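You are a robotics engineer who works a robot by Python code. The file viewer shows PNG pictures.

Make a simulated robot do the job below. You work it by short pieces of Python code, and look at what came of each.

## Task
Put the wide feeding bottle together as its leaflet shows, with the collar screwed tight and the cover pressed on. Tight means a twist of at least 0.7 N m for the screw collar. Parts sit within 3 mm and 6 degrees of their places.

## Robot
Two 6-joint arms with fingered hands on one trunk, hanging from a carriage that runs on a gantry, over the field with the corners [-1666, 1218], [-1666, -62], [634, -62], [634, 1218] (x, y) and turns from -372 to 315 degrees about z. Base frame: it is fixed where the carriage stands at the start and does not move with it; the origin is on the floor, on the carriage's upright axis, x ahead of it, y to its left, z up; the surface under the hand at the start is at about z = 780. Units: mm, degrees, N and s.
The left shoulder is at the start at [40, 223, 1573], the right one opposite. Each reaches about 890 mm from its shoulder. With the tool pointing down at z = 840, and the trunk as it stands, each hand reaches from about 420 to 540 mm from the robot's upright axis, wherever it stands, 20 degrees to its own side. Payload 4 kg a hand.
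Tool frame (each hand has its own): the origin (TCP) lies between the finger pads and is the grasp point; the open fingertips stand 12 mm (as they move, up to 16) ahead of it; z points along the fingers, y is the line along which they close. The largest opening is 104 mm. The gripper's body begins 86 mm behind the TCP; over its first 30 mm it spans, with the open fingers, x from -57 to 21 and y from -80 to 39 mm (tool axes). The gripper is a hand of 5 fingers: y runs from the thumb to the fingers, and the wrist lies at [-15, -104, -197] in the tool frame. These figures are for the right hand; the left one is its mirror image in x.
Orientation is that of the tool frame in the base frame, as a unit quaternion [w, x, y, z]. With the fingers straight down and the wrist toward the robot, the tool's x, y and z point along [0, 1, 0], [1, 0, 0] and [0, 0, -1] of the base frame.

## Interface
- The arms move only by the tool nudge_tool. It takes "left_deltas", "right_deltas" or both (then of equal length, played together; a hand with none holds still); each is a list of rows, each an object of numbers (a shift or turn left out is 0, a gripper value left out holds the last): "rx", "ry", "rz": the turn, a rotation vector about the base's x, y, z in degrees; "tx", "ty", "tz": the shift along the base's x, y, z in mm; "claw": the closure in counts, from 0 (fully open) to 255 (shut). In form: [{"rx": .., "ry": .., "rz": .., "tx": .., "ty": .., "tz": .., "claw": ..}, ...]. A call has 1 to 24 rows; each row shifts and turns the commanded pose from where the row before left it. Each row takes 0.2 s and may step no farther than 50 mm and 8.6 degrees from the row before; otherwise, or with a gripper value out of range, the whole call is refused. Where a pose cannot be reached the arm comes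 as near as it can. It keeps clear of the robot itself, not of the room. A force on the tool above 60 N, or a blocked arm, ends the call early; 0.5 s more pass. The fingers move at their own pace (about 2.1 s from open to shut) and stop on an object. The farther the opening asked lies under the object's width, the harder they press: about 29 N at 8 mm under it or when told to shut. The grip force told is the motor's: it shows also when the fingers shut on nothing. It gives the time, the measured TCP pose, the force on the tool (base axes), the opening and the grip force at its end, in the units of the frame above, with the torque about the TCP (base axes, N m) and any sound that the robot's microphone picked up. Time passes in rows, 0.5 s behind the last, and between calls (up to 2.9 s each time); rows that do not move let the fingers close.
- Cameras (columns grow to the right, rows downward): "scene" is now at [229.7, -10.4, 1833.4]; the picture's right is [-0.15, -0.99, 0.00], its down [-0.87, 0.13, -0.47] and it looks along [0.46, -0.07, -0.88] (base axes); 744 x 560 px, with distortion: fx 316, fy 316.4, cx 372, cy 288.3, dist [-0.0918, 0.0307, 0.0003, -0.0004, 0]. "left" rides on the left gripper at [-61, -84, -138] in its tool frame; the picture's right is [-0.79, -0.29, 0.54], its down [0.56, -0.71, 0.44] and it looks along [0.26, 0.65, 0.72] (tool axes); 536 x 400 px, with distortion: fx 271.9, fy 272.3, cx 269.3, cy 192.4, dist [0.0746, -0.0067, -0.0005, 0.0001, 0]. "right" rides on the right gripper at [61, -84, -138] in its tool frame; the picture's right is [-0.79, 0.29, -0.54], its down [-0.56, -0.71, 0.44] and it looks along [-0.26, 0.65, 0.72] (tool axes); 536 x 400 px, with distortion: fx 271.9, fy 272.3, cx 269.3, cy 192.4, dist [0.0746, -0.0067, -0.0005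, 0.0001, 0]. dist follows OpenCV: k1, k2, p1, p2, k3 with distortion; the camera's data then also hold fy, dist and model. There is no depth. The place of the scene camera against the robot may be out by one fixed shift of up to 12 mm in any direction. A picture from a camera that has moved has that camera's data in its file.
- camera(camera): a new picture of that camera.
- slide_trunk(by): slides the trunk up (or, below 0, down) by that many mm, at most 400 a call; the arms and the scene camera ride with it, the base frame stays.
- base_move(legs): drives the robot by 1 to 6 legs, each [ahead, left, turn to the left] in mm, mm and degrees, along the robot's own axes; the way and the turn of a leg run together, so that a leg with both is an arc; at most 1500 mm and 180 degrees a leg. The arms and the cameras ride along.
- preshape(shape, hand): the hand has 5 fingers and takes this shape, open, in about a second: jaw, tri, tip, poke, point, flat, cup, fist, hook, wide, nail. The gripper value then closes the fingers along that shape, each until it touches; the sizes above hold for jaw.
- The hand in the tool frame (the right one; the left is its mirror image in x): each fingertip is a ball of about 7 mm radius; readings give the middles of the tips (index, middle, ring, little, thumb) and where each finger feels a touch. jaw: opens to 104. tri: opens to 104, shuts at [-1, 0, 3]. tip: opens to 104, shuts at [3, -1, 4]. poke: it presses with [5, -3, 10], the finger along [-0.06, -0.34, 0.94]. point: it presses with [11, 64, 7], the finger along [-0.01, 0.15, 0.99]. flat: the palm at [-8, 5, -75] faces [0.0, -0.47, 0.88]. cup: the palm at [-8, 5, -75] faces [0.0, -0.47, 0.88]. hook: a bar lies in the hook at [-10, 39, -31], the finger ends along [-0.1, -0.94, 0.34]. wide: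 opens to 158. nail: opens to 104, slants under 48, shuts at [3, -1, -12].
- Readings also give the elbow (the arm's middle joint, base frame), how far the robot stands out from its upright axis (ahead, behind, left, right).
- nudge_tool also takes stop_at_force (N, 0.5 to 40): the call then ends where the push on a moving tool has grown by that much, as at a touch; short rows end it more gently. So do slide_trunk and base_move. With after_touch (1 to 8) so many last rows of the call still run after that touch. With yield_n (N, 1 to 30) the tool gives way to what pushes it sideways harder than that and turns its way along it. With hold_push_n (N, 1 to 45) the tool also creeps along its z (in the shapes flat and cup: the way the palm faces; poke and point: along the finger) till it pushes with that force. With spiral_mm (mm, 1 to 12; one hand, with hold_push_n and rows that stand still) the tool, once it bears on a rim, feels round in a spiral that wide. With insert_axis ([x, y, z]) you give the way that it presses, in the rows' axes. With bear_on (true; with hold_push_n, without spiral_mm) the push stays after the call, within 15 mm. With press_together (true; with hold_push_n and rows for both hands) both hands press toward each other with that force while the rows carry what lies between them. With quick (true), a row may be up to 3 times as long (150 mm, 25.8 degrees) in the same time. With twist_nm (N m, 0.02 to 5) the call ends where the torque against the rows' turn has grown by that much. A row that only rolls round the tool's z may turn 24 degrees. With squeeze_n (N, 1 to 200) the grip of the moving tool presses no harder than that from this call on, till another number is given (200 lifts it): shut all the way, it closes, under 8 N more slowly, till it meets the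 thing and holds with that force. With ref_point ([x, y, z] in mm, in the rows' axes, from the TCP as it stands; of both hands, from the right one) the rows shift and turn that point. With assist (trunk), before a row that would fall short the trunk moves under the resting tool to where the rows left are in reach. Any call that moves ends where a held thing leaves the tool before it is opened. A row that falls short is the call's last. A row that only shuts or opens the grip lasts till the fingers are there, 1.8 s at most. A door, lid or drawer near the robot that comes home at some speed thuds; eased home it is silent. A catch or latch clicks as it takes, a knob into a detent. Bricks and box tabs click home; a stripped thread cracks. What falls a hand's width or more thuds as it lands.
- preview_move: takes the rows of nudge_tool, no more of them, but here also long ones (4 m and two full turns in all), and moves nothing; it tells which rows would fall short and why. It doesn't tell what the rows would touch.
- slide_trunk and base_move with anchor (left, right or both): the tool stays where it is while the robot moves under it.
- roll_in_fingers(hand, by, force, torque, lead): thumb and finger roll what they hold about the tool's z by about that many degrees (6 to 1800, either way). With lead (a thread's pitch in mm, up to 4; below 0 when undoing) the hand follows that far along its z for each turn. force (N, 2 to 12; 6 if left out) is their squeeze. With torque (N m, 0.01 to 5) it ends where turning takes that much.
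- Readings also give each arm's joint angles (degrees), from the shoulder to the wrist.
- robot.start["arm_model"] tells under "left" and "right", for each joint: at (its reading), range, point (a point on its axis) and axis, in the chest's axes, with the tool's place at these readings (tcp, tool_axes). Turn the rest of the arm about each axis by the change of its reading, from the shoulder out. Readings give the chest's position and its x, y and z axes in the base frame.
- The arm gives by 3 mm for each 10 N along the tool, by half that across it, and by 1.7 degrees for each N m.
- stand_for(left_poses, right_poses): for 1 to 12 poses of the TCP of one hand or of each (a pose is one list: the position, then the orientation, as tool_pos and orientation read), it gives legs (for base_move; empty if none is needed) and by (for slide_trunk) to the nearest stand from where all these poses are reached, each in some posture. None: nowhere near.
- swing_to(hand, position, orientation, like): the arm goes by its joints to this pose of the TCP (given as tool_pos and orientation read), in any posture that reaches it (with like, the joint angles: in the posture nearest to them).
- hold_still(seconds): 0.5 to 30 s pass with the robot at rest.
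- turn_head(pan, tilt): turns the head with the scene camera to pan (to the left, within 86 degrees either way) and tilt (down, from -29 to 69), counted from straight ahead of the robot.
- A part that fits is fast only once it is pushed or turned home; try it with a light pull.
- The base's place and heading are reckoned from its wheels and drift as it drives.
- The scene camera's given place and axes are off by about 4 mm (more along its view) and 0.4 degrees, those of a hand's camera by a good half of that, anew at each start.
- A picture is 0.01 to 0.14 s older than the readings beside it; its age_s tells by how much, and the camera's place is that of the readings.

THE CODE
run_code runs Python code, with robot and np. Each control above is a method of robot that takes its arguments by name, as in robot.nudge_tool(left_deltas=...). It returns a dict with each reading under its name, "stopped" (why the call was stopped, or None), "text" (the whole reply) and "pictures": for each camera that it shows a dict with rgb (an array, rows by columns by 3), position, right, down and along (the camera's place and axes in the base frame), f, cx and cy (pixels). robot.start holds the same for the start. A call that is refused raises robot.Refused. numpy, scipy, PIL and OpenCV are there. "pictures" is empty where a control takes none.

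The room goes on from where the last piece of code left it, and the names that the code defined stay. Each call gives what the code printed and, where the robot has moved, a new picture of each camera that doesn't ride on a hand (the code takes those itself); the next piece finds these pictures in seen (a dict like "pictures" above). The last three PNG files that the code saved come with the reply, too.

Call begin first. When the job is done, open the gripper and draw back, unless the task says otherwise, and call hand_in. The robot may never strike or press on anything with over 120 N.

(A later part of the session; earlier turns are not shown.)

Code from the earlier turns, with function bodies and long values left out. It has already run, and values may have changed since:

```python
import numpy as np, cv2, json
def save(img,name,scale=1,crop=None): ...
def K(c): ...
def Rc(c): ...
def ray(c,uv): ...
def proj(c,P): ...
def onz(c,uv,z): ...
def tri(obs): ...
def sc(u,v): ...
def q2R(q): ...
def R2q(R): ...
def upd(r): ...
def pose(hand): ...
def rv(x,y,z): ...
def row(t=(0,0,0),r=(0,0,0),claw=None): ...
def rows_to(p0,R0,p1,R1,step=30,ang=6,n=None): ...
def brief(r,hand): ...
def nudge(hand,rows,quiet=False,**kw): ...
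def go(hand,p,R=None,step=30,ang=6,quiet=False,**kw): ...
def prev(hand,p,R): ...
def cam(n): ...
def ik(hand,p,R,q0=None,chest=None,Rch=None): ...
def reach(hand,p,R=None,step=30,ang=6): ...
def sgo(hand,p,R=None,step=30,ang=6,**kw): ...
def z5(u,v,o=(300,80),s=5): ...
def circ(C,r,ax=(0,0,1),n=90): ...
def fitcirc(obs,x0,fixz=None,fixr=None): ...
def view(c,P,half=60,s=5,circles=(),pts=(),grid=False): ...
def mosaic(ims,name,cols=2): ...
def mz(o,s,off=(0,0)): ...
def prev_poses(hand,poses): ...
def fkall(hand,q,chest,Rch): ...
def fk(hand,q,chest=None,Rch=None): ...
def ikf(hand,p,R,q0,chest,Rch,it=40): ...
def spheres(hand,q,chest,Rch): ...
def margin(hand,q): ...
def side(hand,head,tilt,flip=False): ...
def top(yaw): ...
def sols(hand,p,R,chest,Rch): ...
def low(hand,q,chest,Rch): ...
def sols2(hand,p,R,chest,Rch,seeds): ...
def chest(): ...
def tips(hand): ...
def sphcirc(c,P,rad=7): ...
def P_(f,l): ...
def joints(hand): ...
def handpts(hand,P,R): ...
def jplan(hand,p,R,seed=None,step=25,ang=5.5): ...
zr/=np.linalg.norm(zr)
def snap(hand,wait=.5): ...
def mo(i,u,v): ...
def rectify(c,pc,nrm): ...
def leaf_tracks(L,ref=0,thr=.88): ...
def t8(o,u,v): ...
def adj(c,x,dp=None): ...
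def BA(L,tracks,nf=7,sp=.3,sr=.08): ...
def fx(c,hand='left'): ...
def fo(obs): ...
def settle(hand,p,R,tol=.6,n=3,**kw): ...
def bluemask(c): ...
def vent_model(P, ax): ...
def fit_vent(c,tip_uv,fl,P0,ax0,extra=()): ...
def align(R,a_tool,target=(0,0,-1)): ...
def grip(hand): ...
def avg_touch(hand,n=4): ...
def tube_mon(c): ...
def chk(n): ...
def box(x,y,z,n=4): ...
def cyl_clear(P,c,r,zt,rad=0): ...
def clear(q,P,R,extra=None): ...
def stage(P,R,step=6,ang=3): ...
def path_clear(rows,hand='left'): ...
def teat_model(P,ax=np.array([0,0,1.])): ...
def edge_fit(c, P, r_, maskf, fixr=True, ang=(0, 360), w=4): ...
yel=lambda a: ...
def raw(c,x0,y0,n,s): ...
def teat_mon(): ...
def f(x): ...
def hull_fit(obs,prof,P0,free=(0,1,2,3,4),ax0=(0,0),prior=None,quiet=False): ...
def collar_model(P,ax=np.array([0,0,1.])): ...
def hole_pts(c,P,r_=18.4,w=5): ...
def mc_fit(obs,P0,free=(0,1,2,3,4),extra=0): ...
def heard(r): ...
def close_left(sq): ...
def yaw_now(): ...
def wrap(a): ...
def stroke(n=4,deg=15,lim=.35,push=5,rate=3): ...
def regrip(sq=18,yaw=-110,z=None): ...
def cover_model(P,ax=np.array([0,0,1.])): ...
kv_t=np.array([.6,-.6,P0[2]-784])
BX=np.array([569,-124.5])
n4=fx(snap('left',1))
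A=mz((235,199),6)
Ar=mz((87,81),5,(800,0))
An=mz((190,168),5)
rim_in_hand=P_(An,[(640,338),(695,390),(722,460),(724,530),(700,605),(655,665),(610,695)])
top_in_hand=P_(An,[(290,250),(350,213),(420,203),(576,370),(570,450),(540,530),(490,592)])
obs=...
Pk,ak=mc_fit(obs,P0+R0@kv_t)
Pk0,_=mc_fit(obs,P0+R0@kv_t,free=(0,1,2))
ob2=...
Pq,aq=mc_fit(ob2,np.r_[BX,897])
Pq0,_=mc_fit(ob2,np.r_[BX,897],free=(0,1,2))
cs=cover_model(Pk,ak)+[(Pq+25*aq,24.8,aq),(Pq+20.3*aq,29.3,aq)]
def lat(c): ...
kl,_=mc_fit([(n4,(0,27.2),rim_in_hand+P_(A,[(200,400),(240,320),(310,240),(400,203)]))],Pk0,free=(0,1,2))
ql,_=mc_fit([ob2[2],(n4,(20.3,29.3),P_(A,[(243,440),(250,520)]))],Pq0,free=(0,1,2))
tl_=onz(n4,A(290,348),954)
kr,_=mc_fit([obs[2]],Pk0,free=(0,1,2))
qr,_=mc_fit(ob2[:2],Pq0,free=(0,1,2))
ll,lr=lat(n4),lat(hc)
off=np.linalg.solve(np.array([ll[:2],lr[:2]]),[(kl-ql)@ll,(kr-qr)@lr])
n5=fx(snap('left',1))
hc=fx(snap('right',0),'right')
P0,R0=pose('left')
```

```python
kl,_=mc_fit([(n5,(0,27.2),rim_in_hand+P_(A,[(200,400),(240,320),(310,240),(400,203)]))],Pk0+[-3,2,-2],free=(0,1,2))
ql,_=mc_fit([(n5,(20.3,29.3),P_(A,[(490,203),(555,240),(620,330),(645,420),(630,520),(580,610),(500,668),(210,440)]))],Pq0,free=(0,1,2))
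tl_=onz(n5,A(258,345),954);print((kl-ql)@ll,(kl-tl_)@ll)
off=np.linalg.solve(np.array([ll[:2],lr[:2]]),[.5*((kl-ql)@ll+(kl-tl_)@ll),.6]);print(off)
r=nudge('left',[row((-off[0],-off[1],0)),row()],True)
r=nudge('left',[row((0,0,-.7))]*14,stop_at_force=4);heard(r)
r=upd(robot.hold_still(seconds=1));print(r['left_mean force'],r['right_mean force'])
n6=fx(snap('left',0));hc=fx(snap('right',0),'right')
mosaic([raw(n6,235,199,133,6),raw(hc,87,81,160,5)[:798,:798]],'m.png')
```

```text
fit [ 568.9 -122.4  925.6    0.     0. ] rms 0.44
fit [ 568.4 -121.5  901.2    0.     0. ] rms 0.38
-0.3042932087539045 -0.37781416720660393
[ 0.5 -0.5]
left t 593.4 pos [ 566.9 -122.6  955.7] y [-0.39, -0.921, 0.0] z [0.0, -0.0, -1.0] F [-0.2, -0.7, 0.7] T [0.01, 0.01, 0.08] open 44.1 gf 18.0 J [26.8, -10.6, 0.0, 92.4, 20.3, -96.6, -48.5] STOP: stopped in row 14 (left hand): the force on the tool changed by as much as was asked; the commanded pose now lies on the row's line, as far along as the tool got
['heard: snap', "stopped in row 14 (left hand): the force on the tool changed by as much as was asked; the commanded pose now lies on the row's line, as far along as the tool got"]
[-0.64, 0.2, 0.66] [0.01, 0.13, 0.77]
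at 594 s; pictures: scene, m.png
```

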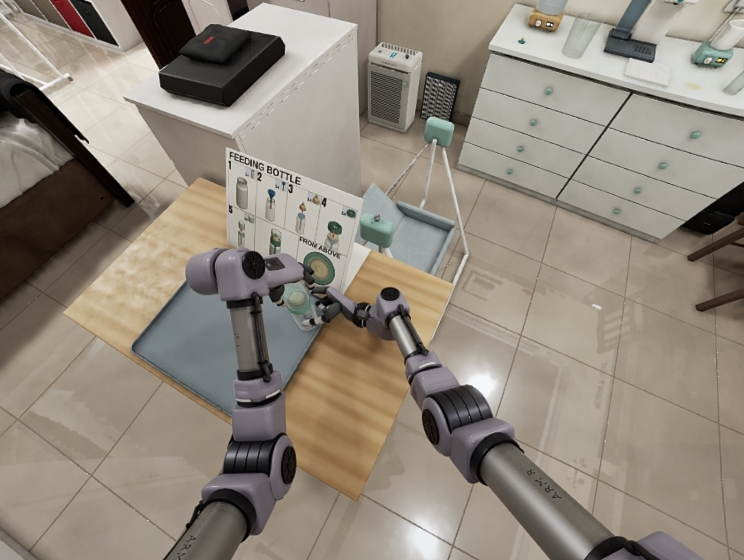

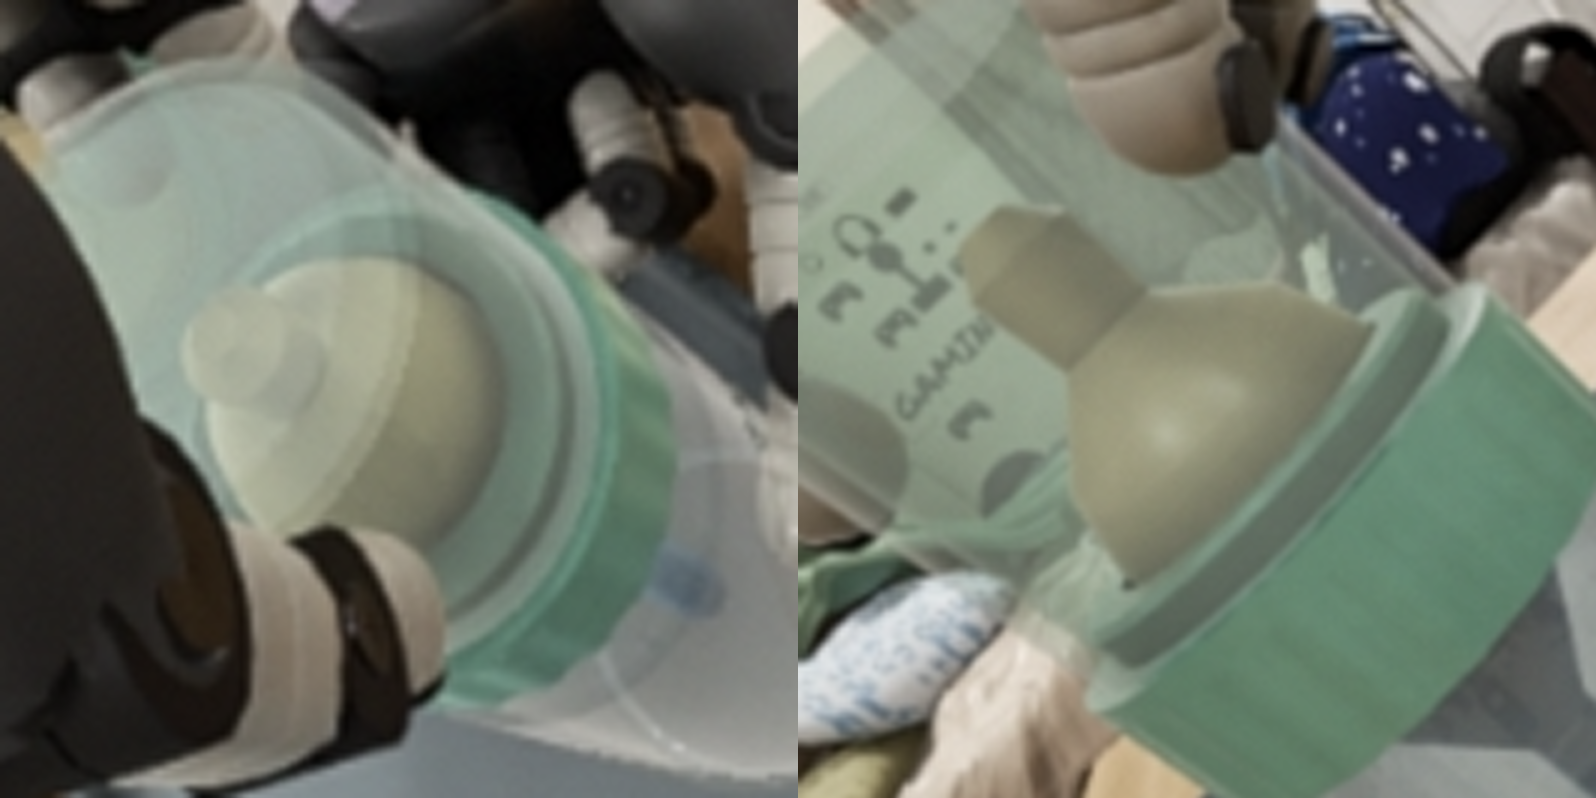

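```python
r=nudge('left',[row(claw=255),row()],True,squeeze_n=25)
r=nudge('left',[row()]*8,hold_push_n=15);heard(r);print(r.get('left_mean force'),r.get('right_mean force'))
hp=fx(snap('right',0),'right')
for k in range(14):
    r=nudge('left',[row((0,0,.7)),row(),row(),row()],True)
    print(r['left_tool_pos'],r['left_mean force'],r['right_mean force'],[l for l in r['text'].split('\n') if 'heard' in l])
    if r['left_mean force'][2]<-2: break
hq=fx(snap('right',0),'right')
mosaic([raw(hp,87,81,160,5),raw(hq,87,81,160,5)],'m.png')
```

```text
left t 597.4 pos [ 568.9 -123.3  955.6] y [-0.39, -0.921, 0.001] z [0.004, -0.003, -1.0] F [-2.7, 2.6, 14.3] T [0.15, 0.02, 0.05] open 42.9 gf 24.8 J [26.7, -10.7, 0.0, 92.2, 20.1, -96.1, -48.7] STOP: None
[]
[-1.9, 2.38, 13.59] [0.6, -0.76, 0.13]
[568.5, -123.4, 955.7] [-1.83, 2.05, 12.37] [0.67, -0.91, 0.11] []
[568.4, -123.4, 955.6] [-1.83, 2.19, 11.93] [0.6, -1.33, 0.01] []
[567.6, -123.5, 955.3] [-1.44, 1.37, 8.59] [0.57, -1.4, 0.2] []
[567.7, -123.4, 955.2] [-1.87, 1.69, 8.42] [0.87, -1.26, -0.16] []
[567.5, -123.3, 955.3] [-1.21, 1.36, 7.07] [1.38, -1.49, 0.06] []
[567.6, -123.2, 955.3] [-1.45, 1.43, 6.8] [1.31, -1.52, -0.05] []
[567.1, -123.4, 954.1] [-1.11, 0.7, 4.52] [1.11, -1.27, 0.09] []
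[566.9, -123.0, 954.3] [-0.35, 0.34, 3.0] [0.39, -0.5, 0.3] []
[566.9, -123.0, 954.2] [-0.19, 0.42, 3.12] [0.66, -0.82, 0.09] []
[567.0, -123.0, 954.5] [-0.32, 0.29, 0.86] [0.7, -0.88, 0.55] []
[567.2, -121.6, 954.9] [-0.32, -0.51, -1.9] [0.21, 0.0, 1.16] []
[567.1, -121.6, 954.9] [-0.04, 0.16, -2.14] [0.32, 0.16, 1.19] []
at 613 s; pictures: scene, m.png
```

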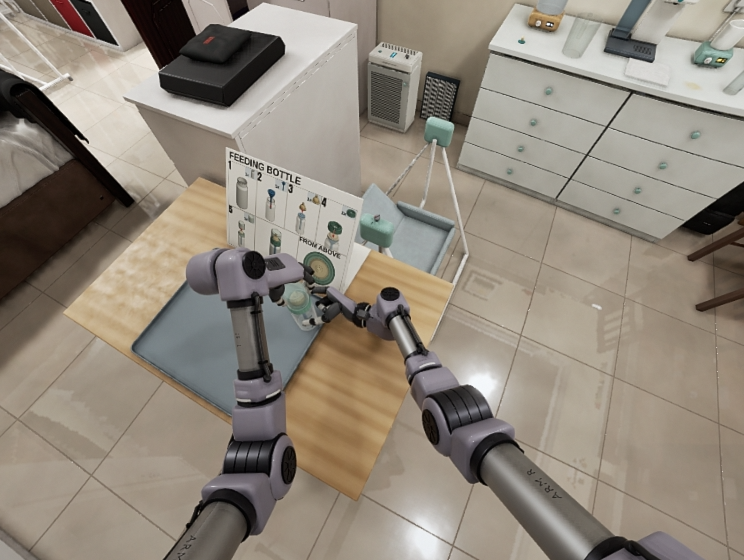

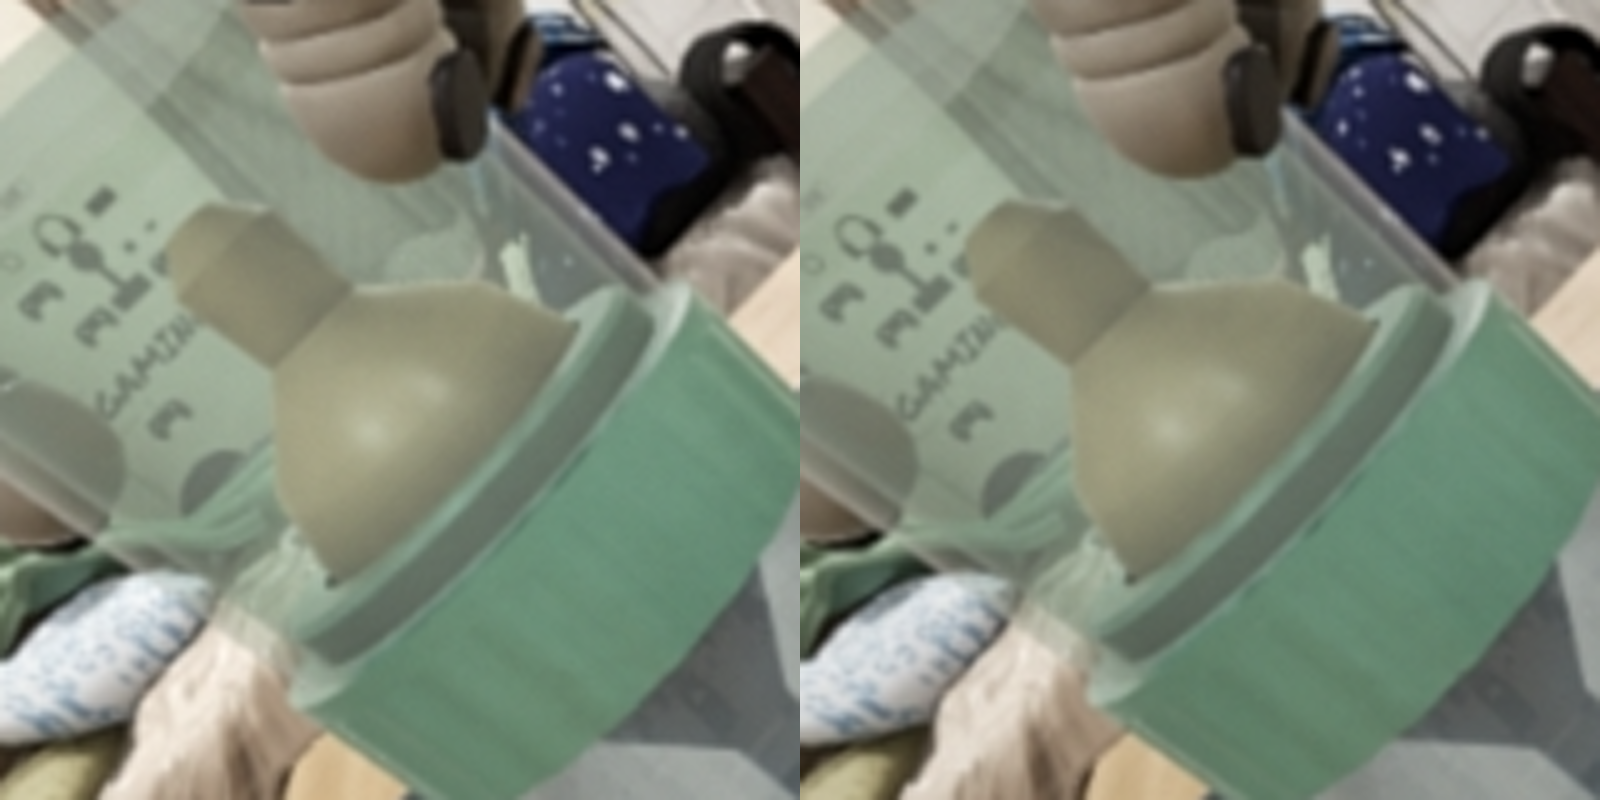

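```python
r=nudge('left',[row((0,0,-1))]*3+[row(),row(),row()],True);print(r['left_mean force'])
r=nudge('left',[row(claw=70),row(),row()],True);heard(r)
r=nudge('left',[row((0,0,8))]*6+[row((12,8,4))]*6);heard(r)
r=nudge('right',[row(claw=105),row(),row(claw=60),row(claw=20),row()],True);heard(r);grip('right')
r=nudge('right',[row(-zr*8+[0,0,.6])]*6+[row(-zr*12+[0,0,6])]*6,stop_at_force=4);heard(r)
z1=fx(snap('left',1));z2=fx(snap('right',0),'right')
sgo('left',[690,20,960],rv(-25,0,0)@top(-100),quiet=True);z3=fx(snap('left',1))
mosaic([view(z2,np.r_[BX,880],100,4),view(z3,np.r_[BX,880],100,4)],'m.png')
mosaic([view(z1,np.r_[BX,920],80,6)],'m2.png',1)
```

```text
[-0.54, 1.07, 3.9]
[]
left t 620.1 pos [ 638.   -73.5 1024.9] y [-0.39, -0.921, 0.002] z [-0.0, -0.002, -1.0] F [0.0, -0.2, 0.4] T [0.01, 0.02, 0.02] open 76.0 gf 0.0 J [31.4, 3.6, 0.0, 99.6, 35.9, -106.1, -41.3] STOP: None
[]
[]
  open 95.4 gf 0.1 touch None tips [[10.4, 55.2, 4.0], [-9.8, 54.8, 3.9], [-26.3, -6.9, -54.4], [-42.1, -9.1, -62.2], [0.2, -56.5, 3.0]]
right t 628.7 pos [ 483.6 -208.4  894.2] y [0.71, -0.704, 0.005] z [0.69, 0.694, -0.205] F [-0.3, 0.8, -0.3] T [-0.02, -0.01, 0.0] open 95.4 gf 0.1 J [26.9, -1.3, 0.0, 55.5, 82.4, -61.1, -11.1] STOP: None
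[]
at 632 s; pictures: scene, m.png, m2.png
```

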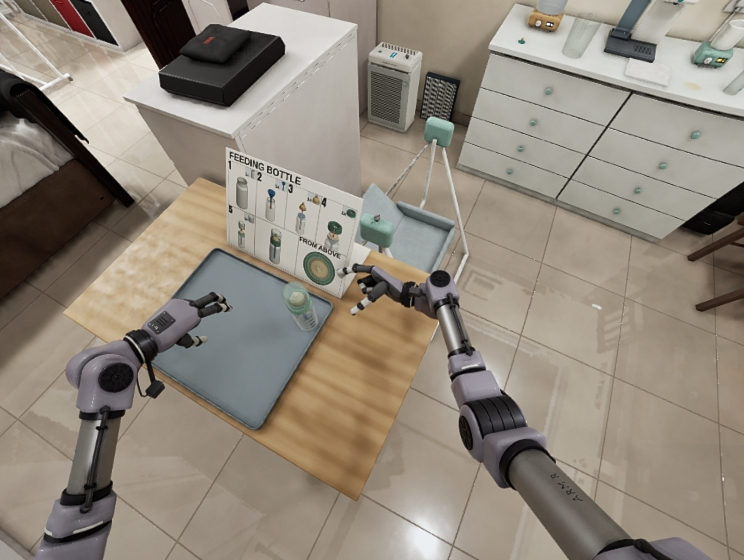

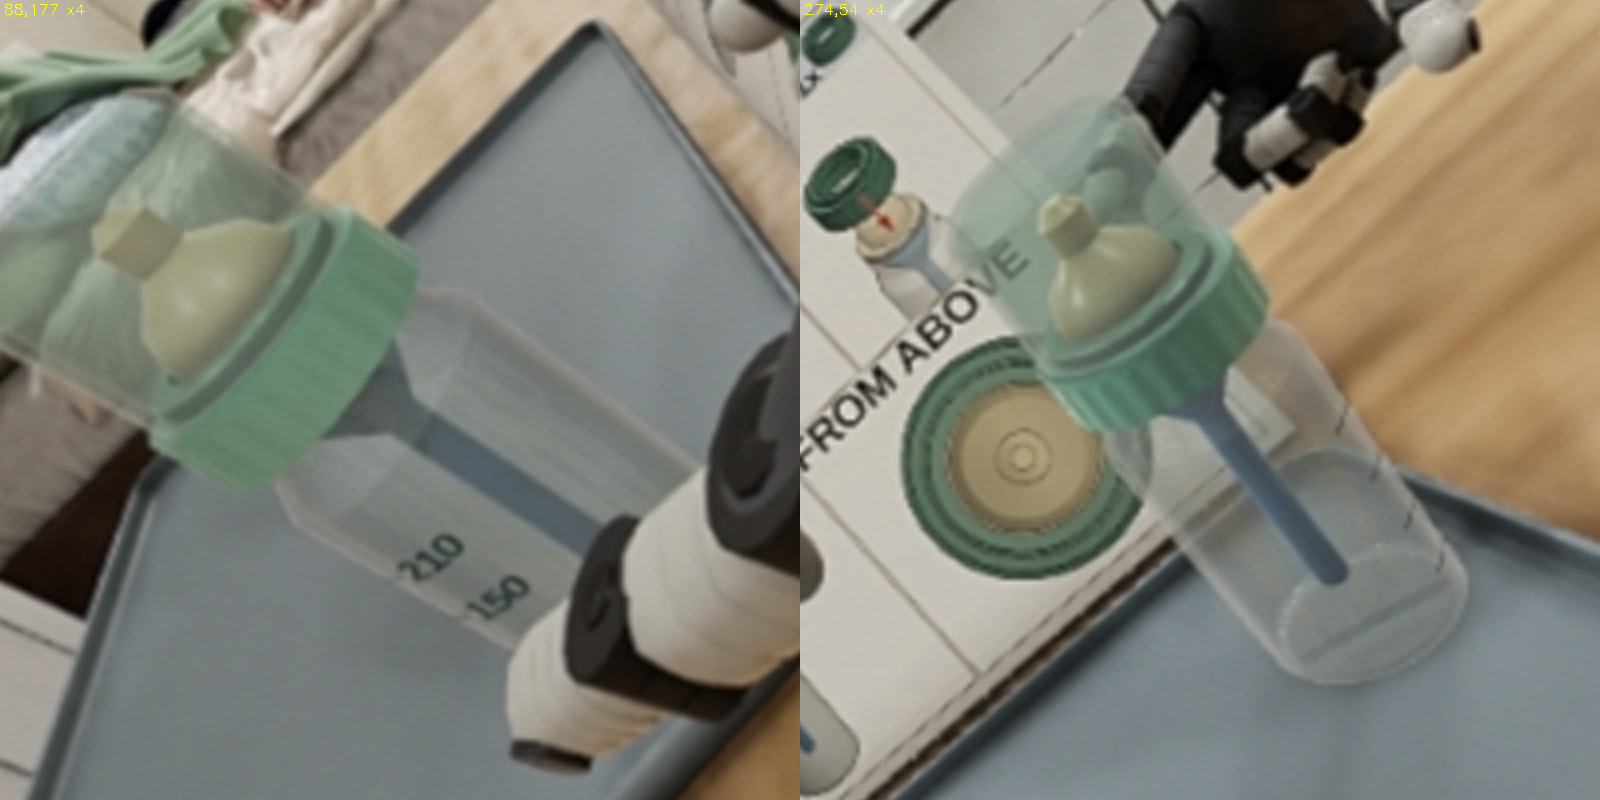

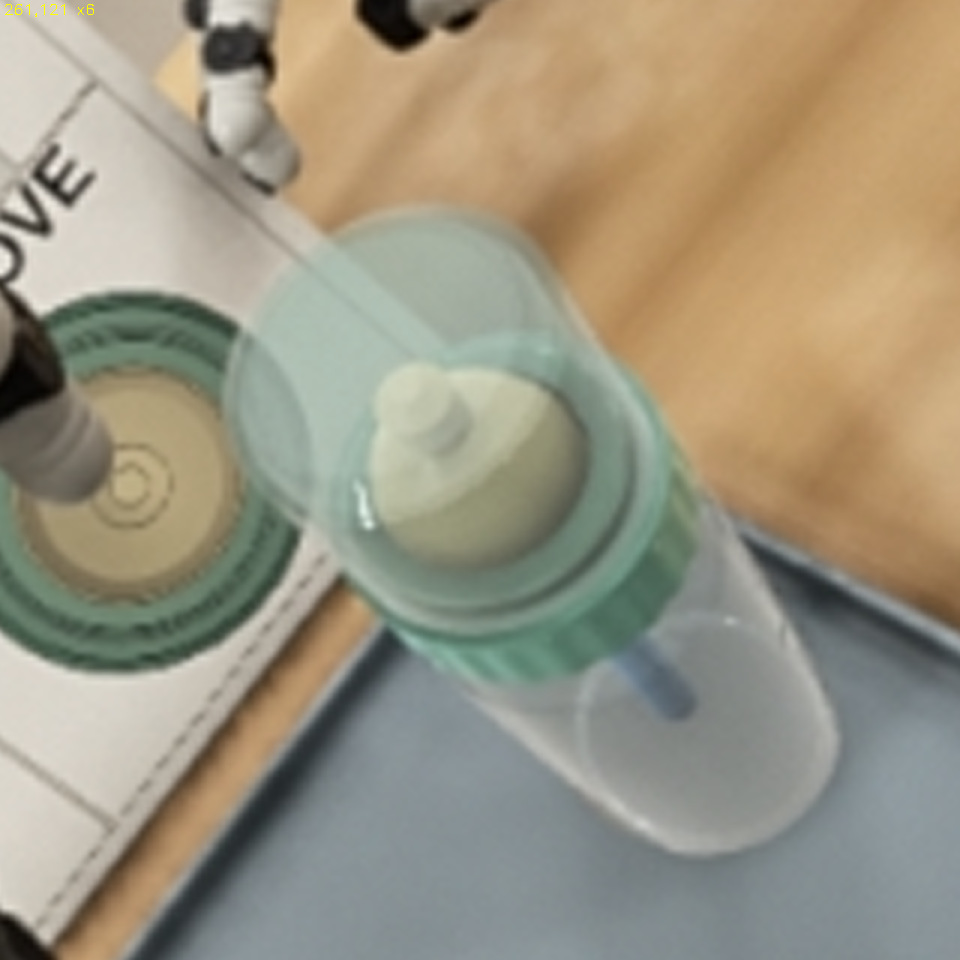

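```python
sgo('right',pose('right')[0]-zr*70+[0,0,70],step=20)
sgo('left',pose('left')[0]+[10,50,60],step=20)
r=upd(robot.nudge_tool(left_deltas=[row(claw=0),row()],right_deltas=[row(claw=0),row()]))
r=upd(robot.hold_still(seconds=2));print(r['left_opening'],r['right_opening'],r['left_mean force'],r['right_mean force']);heard(r)
sn=cam('scene');save(sn['rgb'],'s.png',4,(120,130,400,440))
```

```text
right t 633.6 pos [ 432.8 -259.9  964.4] y [0.71, -0.704, 0.006] z [0.69, 0.694, -0.207] F [0.6, 0.3, -0.7] T [0.02, -0.02, -0.01] open 95.4 gf 0.0 J [25.0, 6.0, 0.0, 70.9, 82.5, -66.1, 3.4] STOP: None
left t 634.8 pos [ 700.9   71.3 1018.3] y [-0.176, -0.892, 0.415] z [-0.004, -0.421, -0.907] F [-0.6, -0.2, -0.3] T [-0.01, -0.04, 0.01] open 76.0 gf 0.1 J [-9.7, 59.0, 0.0, 119.6, 82.6, -38.2, -32.7] STOP: None
99.1 100.3 [-0.14, 0.04, -0.08] [0.03, 0.03, 0.3]
[]
at 638 s; pictures: scene, s.png
```

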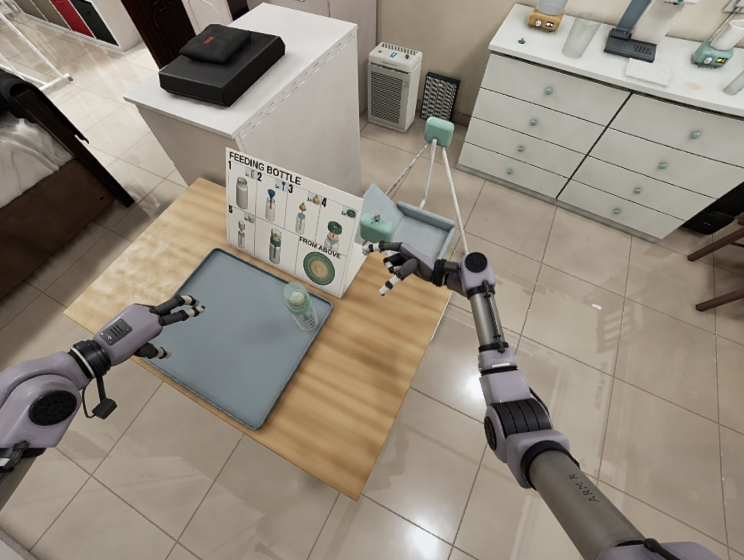

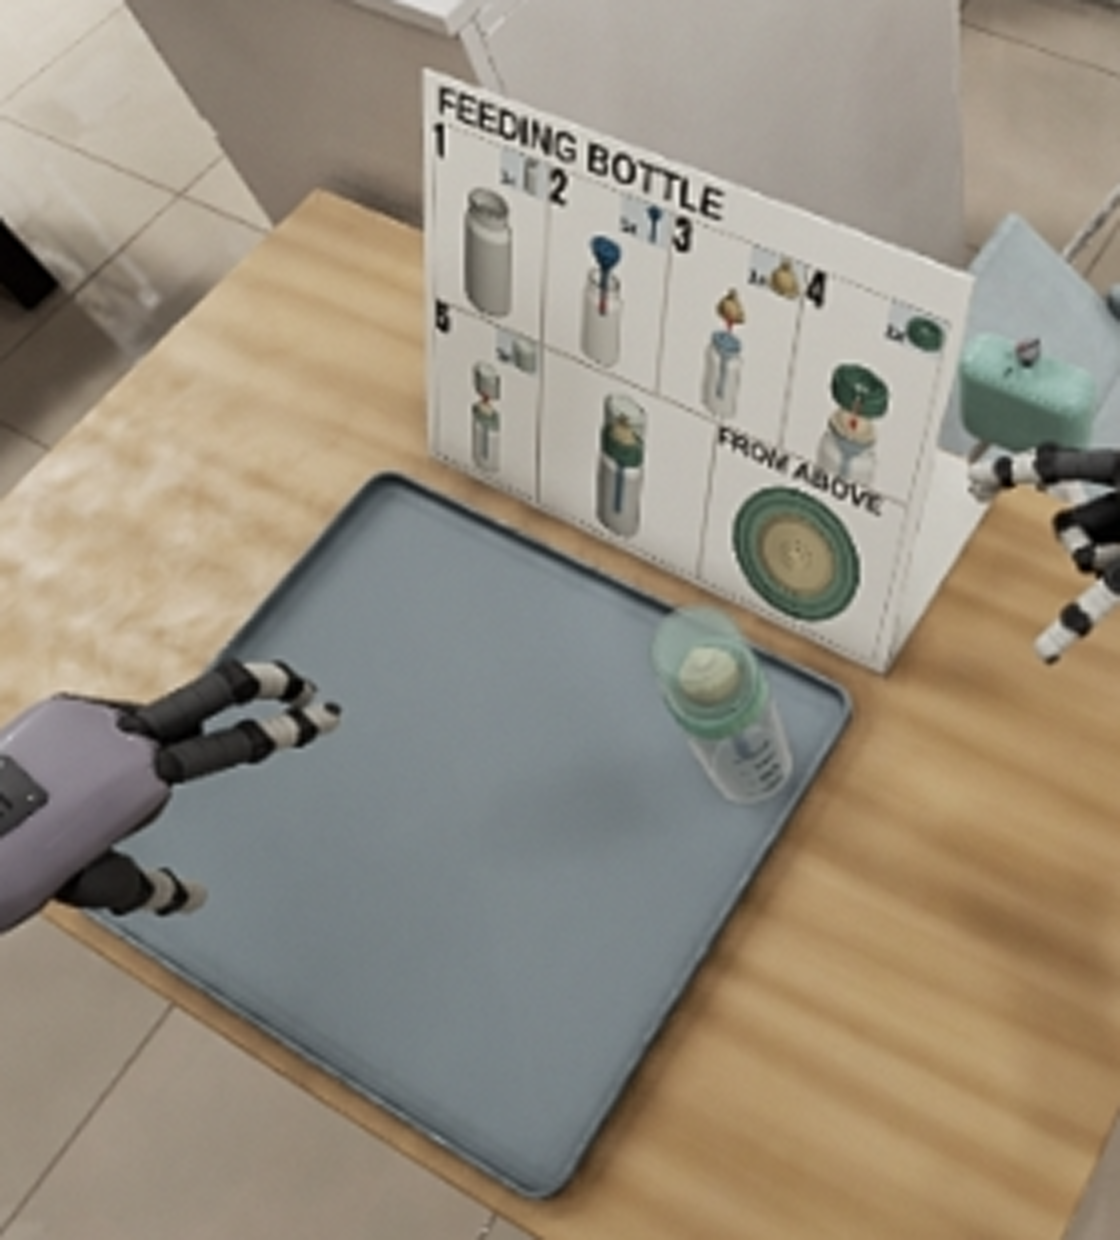

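Request:
hand_in()

```text
Handed in.
```

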